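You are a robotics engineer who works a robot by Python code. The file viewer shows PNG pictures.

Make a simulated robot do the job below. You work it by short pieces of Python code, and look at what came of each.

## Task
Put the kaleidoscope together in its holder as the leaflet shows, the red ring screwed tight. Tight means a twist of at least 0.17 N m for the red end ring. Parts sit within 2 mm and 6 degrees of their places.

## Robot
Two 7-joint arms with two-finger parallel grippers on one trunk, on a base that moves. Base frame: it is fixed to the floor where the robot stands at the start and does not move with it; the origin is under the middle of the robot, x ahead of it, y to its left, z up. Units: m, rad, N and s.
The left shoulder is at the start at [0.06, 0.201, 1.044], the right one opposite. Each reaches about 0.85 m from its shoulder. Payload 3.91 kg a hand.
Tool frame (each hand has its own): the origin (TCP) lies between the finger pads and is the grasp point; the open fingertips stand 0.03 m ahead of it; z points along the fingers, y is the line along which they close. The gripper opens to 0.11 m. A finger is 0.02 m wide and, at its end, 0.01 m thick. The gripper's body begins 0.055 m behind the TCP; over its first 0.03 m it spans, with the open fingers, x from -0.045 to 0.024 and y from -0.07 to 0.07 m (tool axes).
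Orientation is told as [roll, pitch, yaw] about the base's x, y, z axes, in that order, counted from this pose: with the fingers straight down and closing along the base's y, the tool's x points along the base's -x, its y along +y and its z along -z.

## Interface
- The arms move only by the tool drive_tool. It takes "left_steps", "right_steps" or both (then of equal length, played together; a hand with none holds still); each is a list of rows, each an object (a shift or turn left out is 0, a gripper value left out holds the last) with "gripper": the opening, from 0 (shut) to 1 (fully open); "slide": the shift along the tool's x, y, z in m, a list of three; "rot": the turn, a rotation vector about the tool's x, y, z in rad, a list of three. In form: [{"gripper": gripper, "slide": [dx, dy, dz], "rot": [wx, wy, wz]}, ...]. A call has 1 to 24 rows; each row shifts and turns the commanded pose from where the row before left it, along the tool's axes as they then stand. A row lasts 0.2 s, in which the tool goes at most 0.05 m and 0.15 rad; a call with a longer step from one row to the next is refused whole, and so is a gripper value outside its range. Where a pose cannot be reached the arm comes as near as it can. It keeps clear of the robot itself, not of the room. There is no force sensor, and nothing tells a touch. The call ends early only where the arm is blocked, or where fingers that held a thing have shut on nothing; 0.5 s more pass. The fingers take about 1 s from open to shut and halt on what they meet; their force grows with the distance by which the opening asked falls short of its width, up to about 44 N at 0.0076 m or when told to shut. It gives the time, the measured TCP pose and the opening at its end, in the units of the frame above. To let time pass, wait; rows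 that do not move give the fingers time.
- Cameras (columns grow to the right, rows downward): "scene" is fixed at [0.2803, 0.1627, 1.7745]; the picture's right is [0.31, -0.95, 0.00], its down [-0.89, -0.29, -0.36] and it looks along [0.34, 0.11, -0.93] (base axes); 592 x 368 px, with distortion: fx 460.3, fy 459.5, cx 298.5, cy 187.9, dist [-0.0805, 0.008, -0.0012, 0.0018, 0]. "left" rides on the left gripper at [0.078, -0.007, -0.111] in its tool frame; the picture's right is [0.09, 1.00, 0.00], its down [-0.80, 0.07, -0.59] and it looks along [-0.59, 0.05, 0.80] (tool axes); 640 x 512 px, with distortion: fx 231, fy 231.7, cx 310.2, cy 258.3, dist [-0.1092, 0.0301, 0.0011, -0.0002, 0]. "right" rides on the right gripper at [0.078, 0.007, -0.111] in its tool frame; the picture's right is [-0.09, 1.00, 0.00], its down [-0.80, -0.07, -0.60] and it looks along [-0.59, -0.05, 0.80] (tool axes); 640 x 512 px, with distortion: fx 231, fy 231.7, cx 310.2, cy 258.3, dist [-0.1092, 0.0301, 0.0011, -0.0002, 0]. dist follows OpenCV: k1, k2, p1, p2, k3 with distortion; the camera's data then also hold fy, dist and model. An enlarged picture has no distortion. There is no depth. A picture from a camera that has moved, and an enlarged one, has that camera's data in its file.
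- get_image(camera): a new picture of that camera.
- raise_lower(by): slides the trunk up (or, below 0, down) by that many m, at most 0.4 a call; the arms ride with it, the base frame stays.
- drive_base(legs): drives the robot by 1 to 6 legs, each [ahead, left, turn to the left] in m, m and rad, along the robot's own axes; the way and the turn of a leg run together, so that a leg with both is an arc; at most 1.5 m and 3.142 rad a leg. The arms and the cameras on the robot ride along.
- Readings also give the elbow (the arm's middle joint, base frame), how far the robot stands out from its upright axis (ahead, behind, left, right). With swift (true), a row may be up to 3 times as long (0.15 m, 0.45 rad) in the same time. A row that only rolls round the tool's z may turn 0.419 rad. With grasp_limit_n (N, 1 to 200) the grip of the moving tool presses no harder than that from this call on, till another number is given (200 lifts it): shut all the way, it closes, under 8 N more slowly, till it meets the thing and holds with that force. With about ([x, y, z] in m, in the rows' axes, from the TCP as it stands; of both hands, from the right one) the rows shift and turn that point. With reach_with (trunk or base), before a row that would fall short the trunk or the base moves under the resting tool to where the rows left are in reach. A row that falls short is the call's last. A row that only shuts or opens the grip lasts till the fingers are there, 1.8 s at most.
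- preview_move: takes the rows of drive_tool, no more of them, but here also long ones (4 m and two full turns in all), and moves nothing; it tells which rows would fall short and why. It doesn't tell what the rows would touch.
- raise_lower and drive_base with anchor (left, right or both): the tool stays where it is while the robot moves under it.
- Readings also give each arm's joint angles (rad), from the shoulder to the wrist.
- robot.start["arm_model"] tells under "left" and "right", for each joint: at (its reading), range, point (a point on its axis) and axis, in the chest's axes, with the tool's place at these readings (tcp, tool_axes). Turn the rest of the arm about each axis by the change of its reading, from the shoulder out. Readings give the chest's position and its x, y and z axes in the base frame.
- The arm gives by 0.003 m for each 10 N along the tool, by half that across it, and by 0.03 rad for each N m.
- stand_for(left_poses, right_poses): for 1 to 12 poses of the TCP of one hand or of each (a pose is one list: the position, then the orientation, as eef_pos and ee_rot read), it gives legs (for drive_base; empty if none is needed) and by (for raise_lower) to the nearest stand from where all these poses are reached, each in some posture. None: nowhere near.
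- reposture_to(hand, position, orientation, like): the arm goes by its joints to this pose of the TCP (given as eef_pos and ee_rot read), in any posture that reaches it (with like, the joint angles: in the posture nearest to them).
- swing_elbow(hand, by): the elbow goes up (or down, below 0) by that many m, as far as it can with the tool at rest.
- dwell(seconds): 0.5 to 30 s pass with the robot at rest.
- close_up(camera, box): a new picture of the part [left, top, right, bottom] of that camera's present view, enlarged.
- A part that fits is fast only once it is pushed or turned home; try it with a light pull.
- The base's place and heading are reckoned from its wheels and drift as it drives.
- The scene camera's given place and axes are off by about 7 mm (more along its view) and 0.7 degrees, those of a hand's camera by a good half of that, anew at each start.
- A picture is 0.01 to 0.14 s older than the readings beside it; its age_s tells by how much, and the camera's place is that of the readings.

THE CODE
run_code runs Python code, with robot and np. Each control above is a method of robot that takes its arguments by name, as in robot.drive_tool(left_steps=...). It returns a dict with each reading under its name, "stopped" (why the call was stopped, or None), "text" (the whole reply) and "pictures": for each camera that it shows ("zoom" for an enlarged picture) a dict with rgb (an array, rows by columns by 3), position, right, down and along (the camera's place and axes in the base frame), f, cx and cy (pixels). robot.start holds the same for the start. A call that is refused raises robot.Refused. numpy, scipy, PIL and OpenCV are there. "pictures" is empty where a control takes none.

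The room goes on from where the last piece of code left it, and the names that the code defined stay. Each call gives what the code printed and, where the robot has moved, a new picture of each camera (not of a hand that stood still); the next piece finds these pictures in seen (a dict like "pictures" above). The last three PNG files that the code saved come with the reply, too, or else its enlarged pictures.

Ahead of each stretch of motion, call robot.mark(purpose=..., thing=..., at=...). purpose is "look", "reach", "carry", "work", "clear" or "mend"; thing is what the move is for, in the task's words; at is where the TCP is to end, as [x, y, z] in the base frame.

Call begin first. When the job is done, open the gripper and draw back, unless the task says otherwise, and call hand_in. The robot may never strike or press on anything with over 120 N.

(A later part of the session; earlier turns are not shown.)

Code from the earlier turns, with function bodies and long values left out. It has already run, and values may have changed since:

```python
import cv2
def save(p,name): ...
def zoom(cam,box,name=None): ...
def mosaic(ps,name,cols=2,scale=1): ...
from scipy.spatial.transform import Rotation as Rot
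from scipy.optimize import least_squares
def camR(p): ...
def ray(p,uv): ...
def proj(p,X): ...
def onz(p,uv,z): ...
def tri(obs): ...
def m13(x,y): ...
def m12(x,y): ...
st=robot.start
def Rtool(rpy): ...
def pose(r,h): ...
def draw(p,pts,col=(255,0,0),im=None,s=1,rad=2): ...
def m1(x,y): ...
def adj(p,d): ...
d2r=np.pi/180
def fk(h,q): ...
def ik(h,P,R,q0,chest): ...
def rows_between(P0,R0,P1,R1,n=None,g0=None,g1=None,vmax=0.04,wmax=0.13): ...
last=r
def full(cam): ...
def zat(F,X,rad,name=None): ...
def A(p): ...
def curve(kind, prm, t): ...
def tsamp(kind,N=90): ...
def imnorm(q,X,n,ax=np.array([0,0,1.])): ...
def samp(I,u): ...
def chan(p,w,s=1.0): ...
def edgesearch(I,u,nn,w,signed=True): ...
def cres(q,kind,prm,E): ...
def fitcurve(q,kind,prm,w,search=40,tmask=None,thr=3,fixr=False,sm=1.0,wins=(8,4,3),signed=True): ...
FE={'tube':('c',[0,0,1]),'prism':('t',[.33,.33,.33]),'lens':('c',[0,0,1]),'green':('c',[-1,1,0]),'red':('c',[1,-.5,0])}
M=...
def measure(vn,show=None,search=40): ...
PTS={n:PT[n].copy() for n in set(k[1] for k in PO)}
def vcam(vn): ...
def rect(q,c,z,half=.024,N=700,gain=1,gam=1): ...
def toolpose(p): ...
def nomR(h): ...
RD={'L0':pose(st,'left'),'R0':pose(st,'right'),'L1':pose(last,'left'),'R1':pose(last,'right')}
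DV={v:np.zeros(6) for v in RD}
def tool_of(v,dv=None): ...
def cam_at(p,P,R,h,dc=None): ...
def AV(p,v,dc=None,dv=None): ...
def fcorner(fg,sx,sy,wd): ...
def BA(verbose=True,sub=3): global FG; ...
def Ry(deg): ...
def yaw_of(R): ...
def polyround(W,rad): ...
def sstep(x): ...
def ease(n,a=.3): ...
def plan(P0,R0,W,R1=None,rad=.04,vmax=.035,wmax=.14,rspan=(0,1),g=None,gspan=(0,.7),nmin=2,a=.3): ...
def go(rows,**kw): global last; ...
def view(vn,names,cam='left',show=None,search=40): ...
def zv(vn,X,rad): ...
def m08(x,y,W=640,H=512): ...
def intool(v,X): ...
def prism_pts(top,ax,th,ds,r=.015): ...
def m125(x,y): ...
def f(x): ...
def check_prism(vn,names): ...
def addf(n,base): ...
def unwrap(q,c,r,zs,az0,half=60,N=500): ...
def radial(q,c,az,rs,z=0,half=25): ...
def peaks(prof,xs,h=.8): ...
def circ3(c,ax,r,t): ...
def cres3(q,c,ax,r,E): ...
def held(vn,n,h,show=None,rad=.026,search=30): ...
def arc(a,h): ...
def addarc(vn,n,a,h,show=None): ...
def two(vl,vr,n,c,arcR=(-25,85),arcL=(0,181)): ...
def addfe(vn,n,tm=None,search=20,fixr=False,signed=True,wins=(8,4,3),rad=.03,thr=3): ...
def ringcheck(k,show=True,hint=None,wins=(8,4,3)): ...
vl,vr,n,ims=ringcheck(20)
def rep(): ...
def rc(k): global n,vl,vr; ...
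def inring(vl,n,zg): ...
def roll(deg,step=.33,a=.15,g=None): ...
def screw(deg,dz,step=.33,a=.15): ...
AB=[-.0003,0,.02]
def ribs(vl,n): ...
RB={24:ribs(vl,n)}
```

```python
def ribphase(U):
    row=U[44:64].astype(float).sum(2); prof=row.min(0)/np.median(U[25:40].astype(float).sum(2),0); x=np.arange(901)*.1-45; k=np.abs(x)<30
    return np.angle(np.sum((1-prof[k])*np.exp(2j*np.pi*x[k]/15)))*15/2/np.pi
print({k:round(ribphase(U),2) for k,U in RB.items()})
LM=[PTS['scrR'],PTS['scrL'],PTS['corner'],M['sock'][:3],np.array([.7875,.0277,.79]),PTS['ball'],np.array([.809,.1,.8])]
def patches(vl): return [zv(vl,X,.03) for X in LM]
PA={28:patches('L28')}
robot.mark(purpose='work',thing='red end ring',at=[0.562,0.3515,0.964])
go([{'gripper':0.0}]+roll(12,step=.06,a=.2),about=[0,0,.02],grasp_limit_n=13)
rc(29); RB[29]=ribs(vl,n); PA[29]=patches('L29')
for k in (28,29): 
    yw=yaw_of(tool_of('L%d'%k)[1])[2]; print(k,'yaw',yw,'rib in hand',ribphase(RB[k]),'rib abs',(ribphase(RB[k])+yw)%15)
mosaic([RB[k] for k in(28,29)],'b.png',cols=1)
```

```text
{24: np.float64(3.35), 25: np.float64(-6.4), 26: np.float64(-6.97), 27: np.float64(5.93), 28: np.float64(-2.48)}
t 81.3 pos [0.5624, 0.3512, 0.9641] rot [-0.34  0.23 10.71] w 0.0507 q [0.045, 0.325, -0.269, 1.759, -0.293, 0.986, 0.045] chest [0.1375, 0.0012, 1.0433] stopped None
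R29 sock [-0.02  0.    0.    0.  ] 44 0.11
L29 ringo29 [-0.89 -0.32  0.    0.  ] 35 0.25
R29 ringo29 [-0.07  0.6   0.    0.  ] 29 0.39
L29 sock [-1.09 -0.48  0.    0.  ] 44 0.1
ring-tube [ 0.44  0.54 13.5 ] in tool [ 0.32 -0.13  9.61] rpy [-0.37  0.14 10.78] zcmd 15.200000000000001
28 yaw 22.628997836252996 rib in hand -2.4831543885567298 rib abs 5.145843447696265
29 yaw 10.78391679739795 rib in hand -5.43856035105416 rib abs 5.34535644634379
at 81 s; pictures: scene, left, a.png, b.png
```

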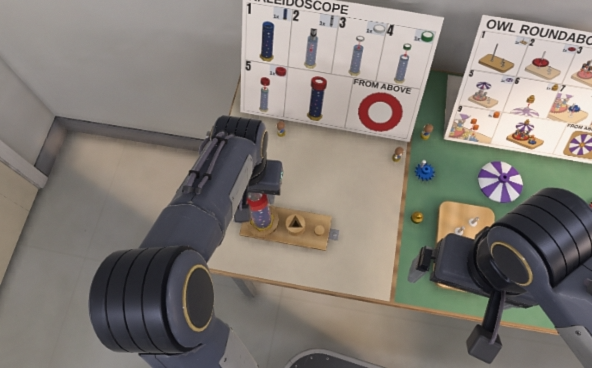

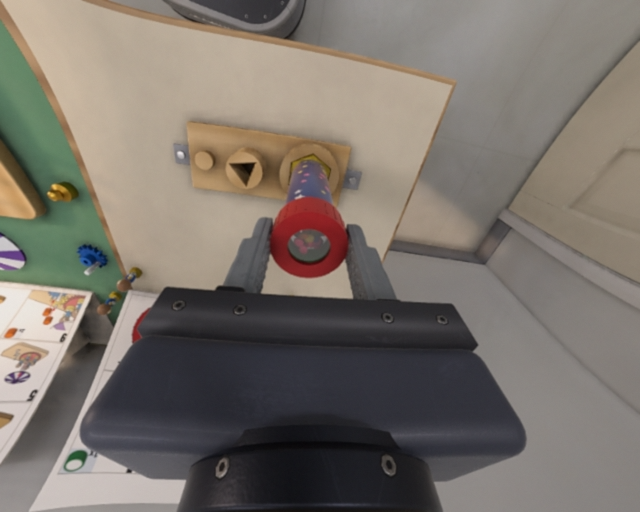

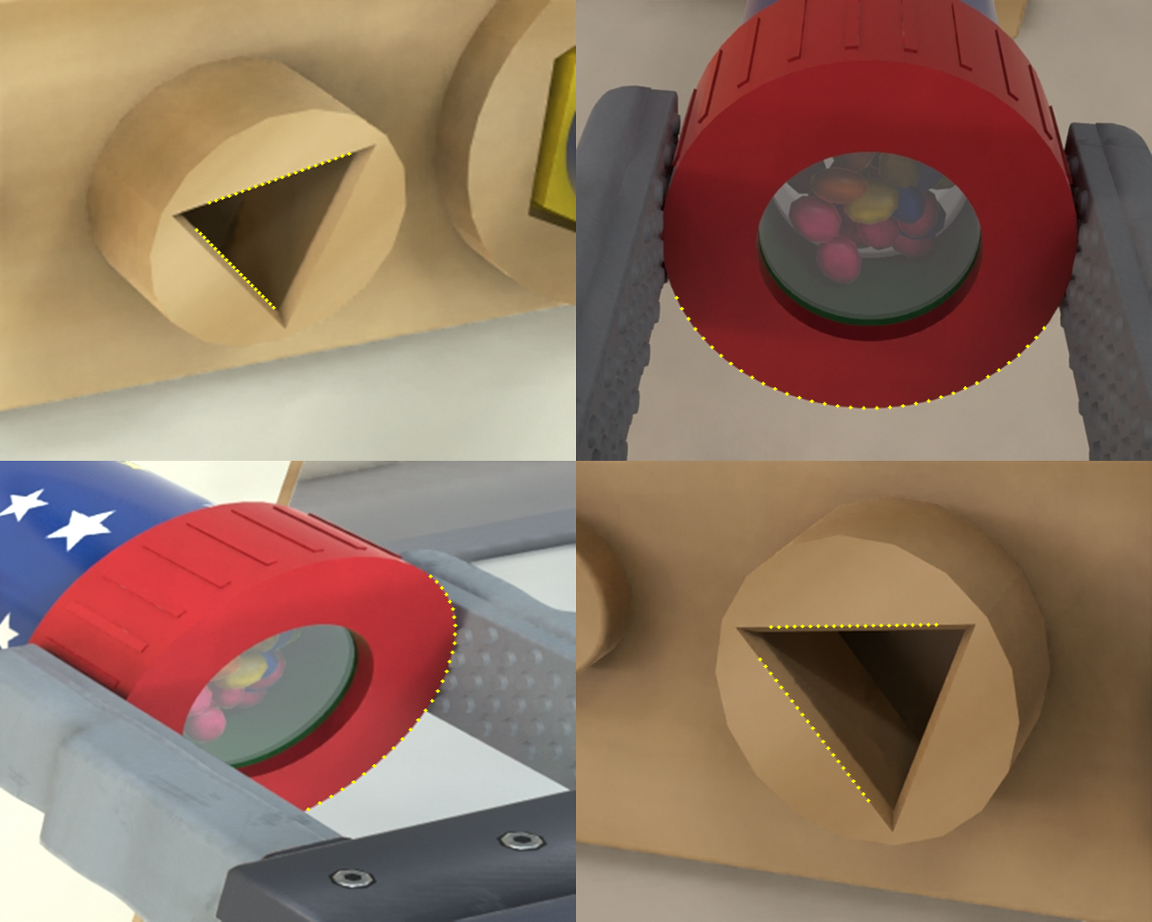

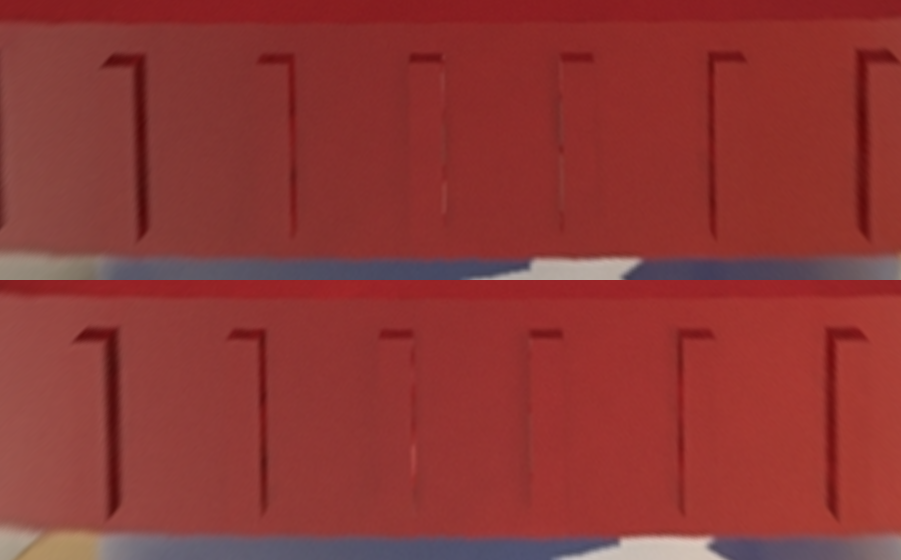

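```python
boxes=[[160,130,220,180],[325,135,375,200],[425,65,475,110],[35,170,95,215],[65,235,150,315],[215,140,275,195],[30,390,130,490],[480,200,560,280]]
B0=[zoom('left',b) for b in boxes]
q0=last['left_joint angles']
robot.mark(purpose='clear',thing='red end ring',at=[0.562,0.3515,0.964])
go([{'gripper':0.62}])
B1=[zoom('left',b) for b in boxes]
rc(30); RB[30]=ribs(vl,n)
def flow(a,b):
    ga=cv2.GaussianBlur(cv2.cvtColor(a['rgb'],cv2.COLOR_RGB2GRAY),(0,0),1.2); gb=cv2.GaussianBlur(cv2.cvtColor(b['rgb'],cv2.COLOR_RGB2GRAY),(0,0),1.2)
    gb=np.clip(gb*(ga.mean()/gb.mean()),0,255).astype(np.uint8)
    p=cv2.goodFeaturesToTrack(ga,15,.15,25,blockSize=9); p1,s_,e=cv2.calcOpticalFlowPyrLK(ga,gb,p,None,winSize=(31,31),maxLevel=4)
    k=(s_[:,0]==1)&(e[:,0]<6); return p[k,0],p1[k,0]
obs=[]
for i,(a,b) in enumerate(zip(B0,B1)):
    if i in(6,): continue
    u0,u1=flow(a,b); z={5:.816,7:0.05}.get(i,.787)
    if len(u0): obs.append((b,onz(AV(a,'L29'),u0,z),u1)); print(i,len(u0),np.median(u1-u0,0))
P,R=tool_of('L29')
s=least_squares(lambda x:np.concatenate([(proj(cam_at(b,P+x[:3],Rot.from_rotvec(x[3:]).as_matrix()@R,'left'),X)-u).ravel() for b,X,u in obs]),np.zeros(6),x_scale=.001,loss='cauchy',f_scale=.5)
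print('spring-back mm, mrad',s.x*1000,'median res',np.median(np.abs(s.fun)),'twist Nm',-s.x[5]/.03)
yw=yaw_of(tool_of(vl)[1])[2]; print('rib abs',(ribphase(RB[30])+yw)%15)
```

```text
t 81.8 pos [0.5622, 0.3517, 0.9642] rot [-0.34 -0.23 10.26] w 0.0685 q [0.045, 0.319, -0.269, 1.766, -0.295, 0.977, 0.038] chest [0.1374, 0.0013, 1.0433] stopped None
R30 sock [ 0.1  -0.13  0.    0.  ] 44 0.07
L30 ringo30 [-0.38 -1.29  0.    0.  ] 35 0.23
R30 ringo30 [ 0.61 -0.76  0.    0.  ] 32 0.26
L30 sock [0.02 0.06 0.   0.  ] 44 0.08
ring-tube [ 0.47 -0.42 13.73] in tool [-0.05 -1.16  9.75] rpy [-0.3  -0.14 10.16] zcmd 15.200000000000001
0 8 [-4.3037  6.8703]
1 14 [-5.5155 -8.499 ]
2 1 [ -0.1812 -41.9662]
3 8 [18.7734 24.86  ]
4 15 [24.7799  5.8724]
5 3 [-5.8763 -0.8747]
7 5 [ 17.0184 -24.3913]
spring-back mm, mrad [ -0.1568   0.4926  -0.02     1.7323  -7.308  -13.5601] median res 0.2147041892320658 twist Nm 0.4520047938214785
rib abs 6.148239123415684
at 82 s; pictures: scene, left, a.png
```

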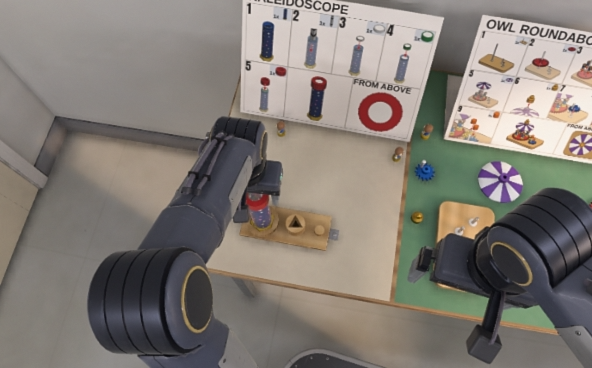

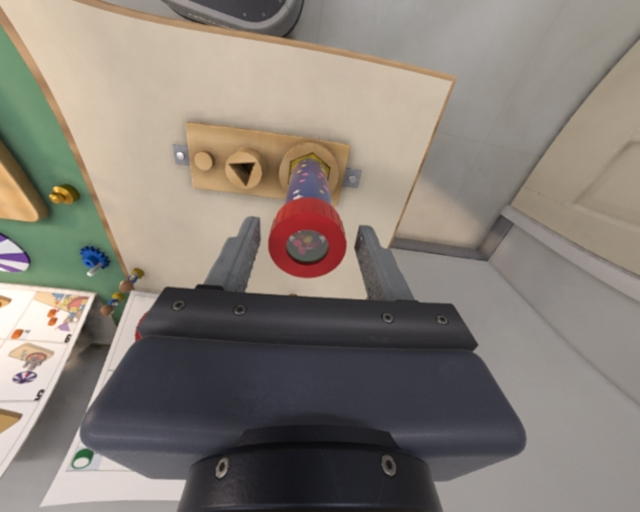

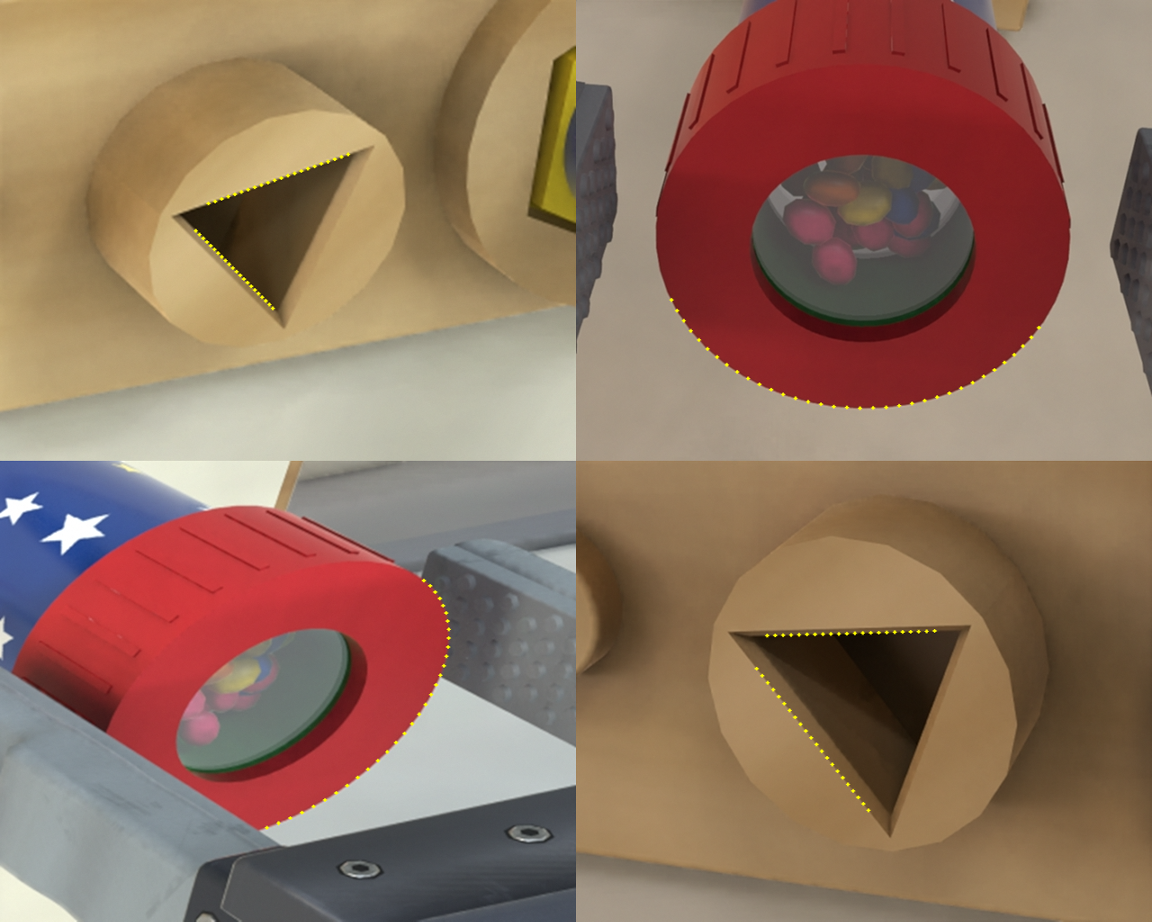

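```python
P,R=tool_of('L30'); P1=np.array([0.55,0.40,1.09])
rows,Ps,Rs=plan(P,R,[P+[0,0,.08],P1],Ry(0),rad=.04,rspan=(.3,1),g=(.62,1))
robot.mark(purpose='clear',thing='kaleidoscope',at=[float(x) for x in P1])
go(rows)
view('L31',[]); view('R31',[],cam='right')
DV['R31'][:]=np.r_[tool_of('R19')[0]-RD['R31'][0],Rot.from_matrix(tool_of('R19')[1]@RD['R31'][1].T).as_rotvec()]
FE['red9']=FE['red']; M['red9']=np.r_[M['ringo30'][:3],.014,0]
for v in('L31','R31','S'): addfe(v,'red9',rad=.034)
addfe('R31','sock',lambda t:t>1/3,fixr=True,search=10); addfe('L31','sock',lambda t:t>1/3,fixr=True,search=15)
BA(False); print('ring top rel first tube top',(M['red9']-M['tube'])[:3]*1000)
T=M['tube'][:3]
mosaic([zv(v,[T+[0,0,.01],T-[0,0,.14]],.04) for v in('S','L31','R31')],'a.png',cols=3,scale=.9)
F=full('scene'); mosaic([st['pictures']['scene'],F],'b.png',scale=1.4)
```

```text
t 83.6 pos [0.548, 0.3996, 1.0893] rot [-0.29  0.    0.34] w 0.1095 q [0.059, 0.168, -0.255, 1.503, -0.291, 1.375, -0.26] chest [0.1373, 0.0014, 1.0433] stopped None
L31 red9 [-1.28  0.26  0.   -0.05] 85 0.18
R31 red9 [0.24 0.53 0.   0.03] 90 0.23
S red9 [ 0.06  0.22  0.   -0.05] 81 0.28
R31 sock [ 0.05 -0.06  0.    0.  ] 44 0.11
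L31 sock [-0.92 -0.1   0.    0.  ] 44 0.09
ring top rel first tube top [ 0.4256  0.1876 13.04  ]
at 84 s; pictures: scene, left, a.png, b.png
```

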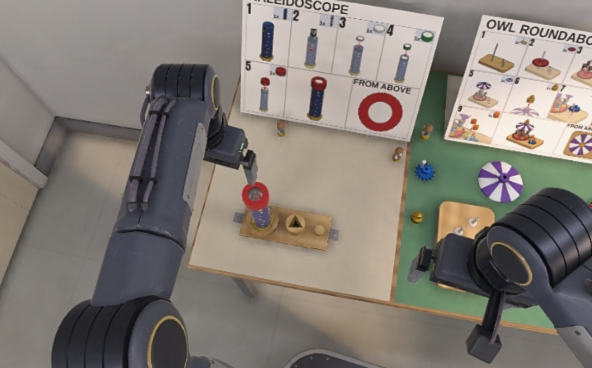

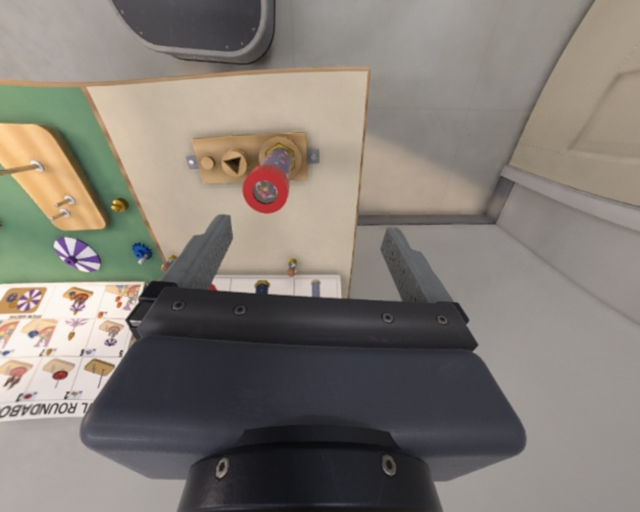

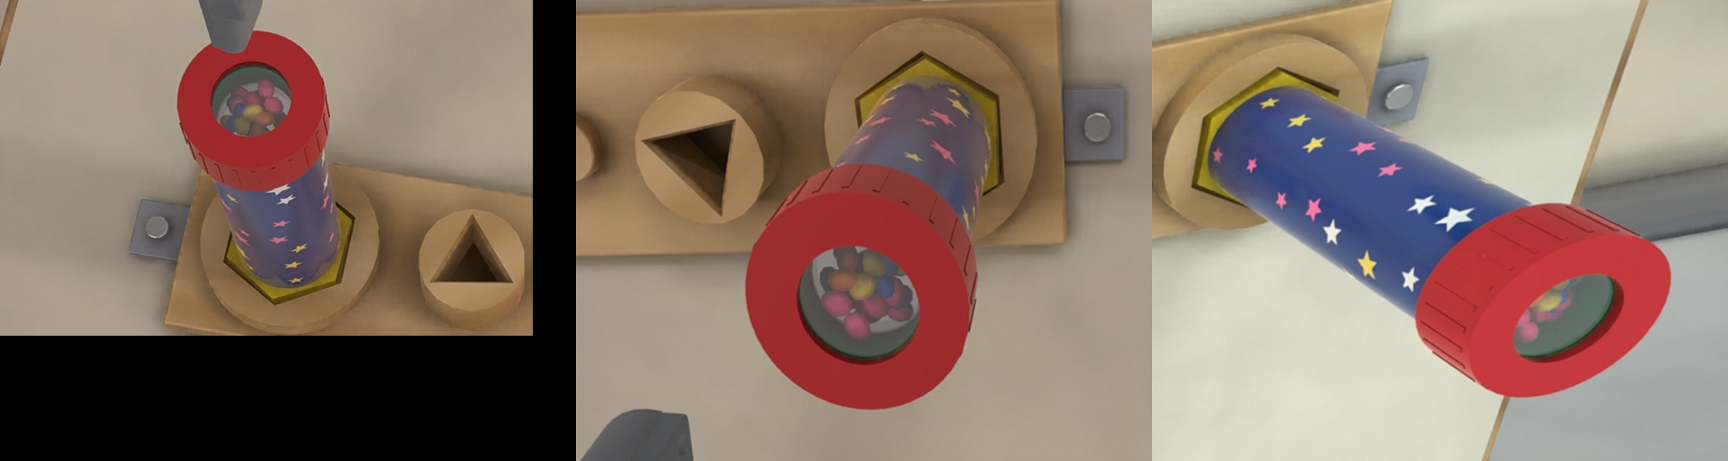

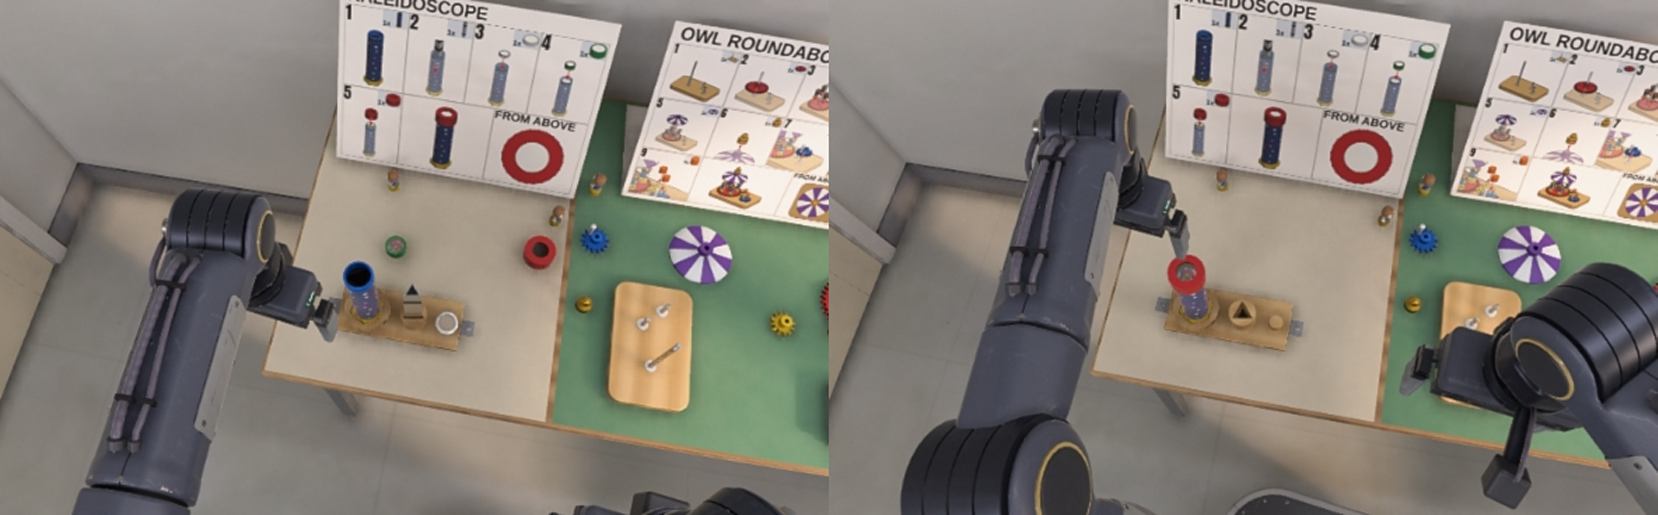

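Request:
hand_in()

```text
Handed in.
```

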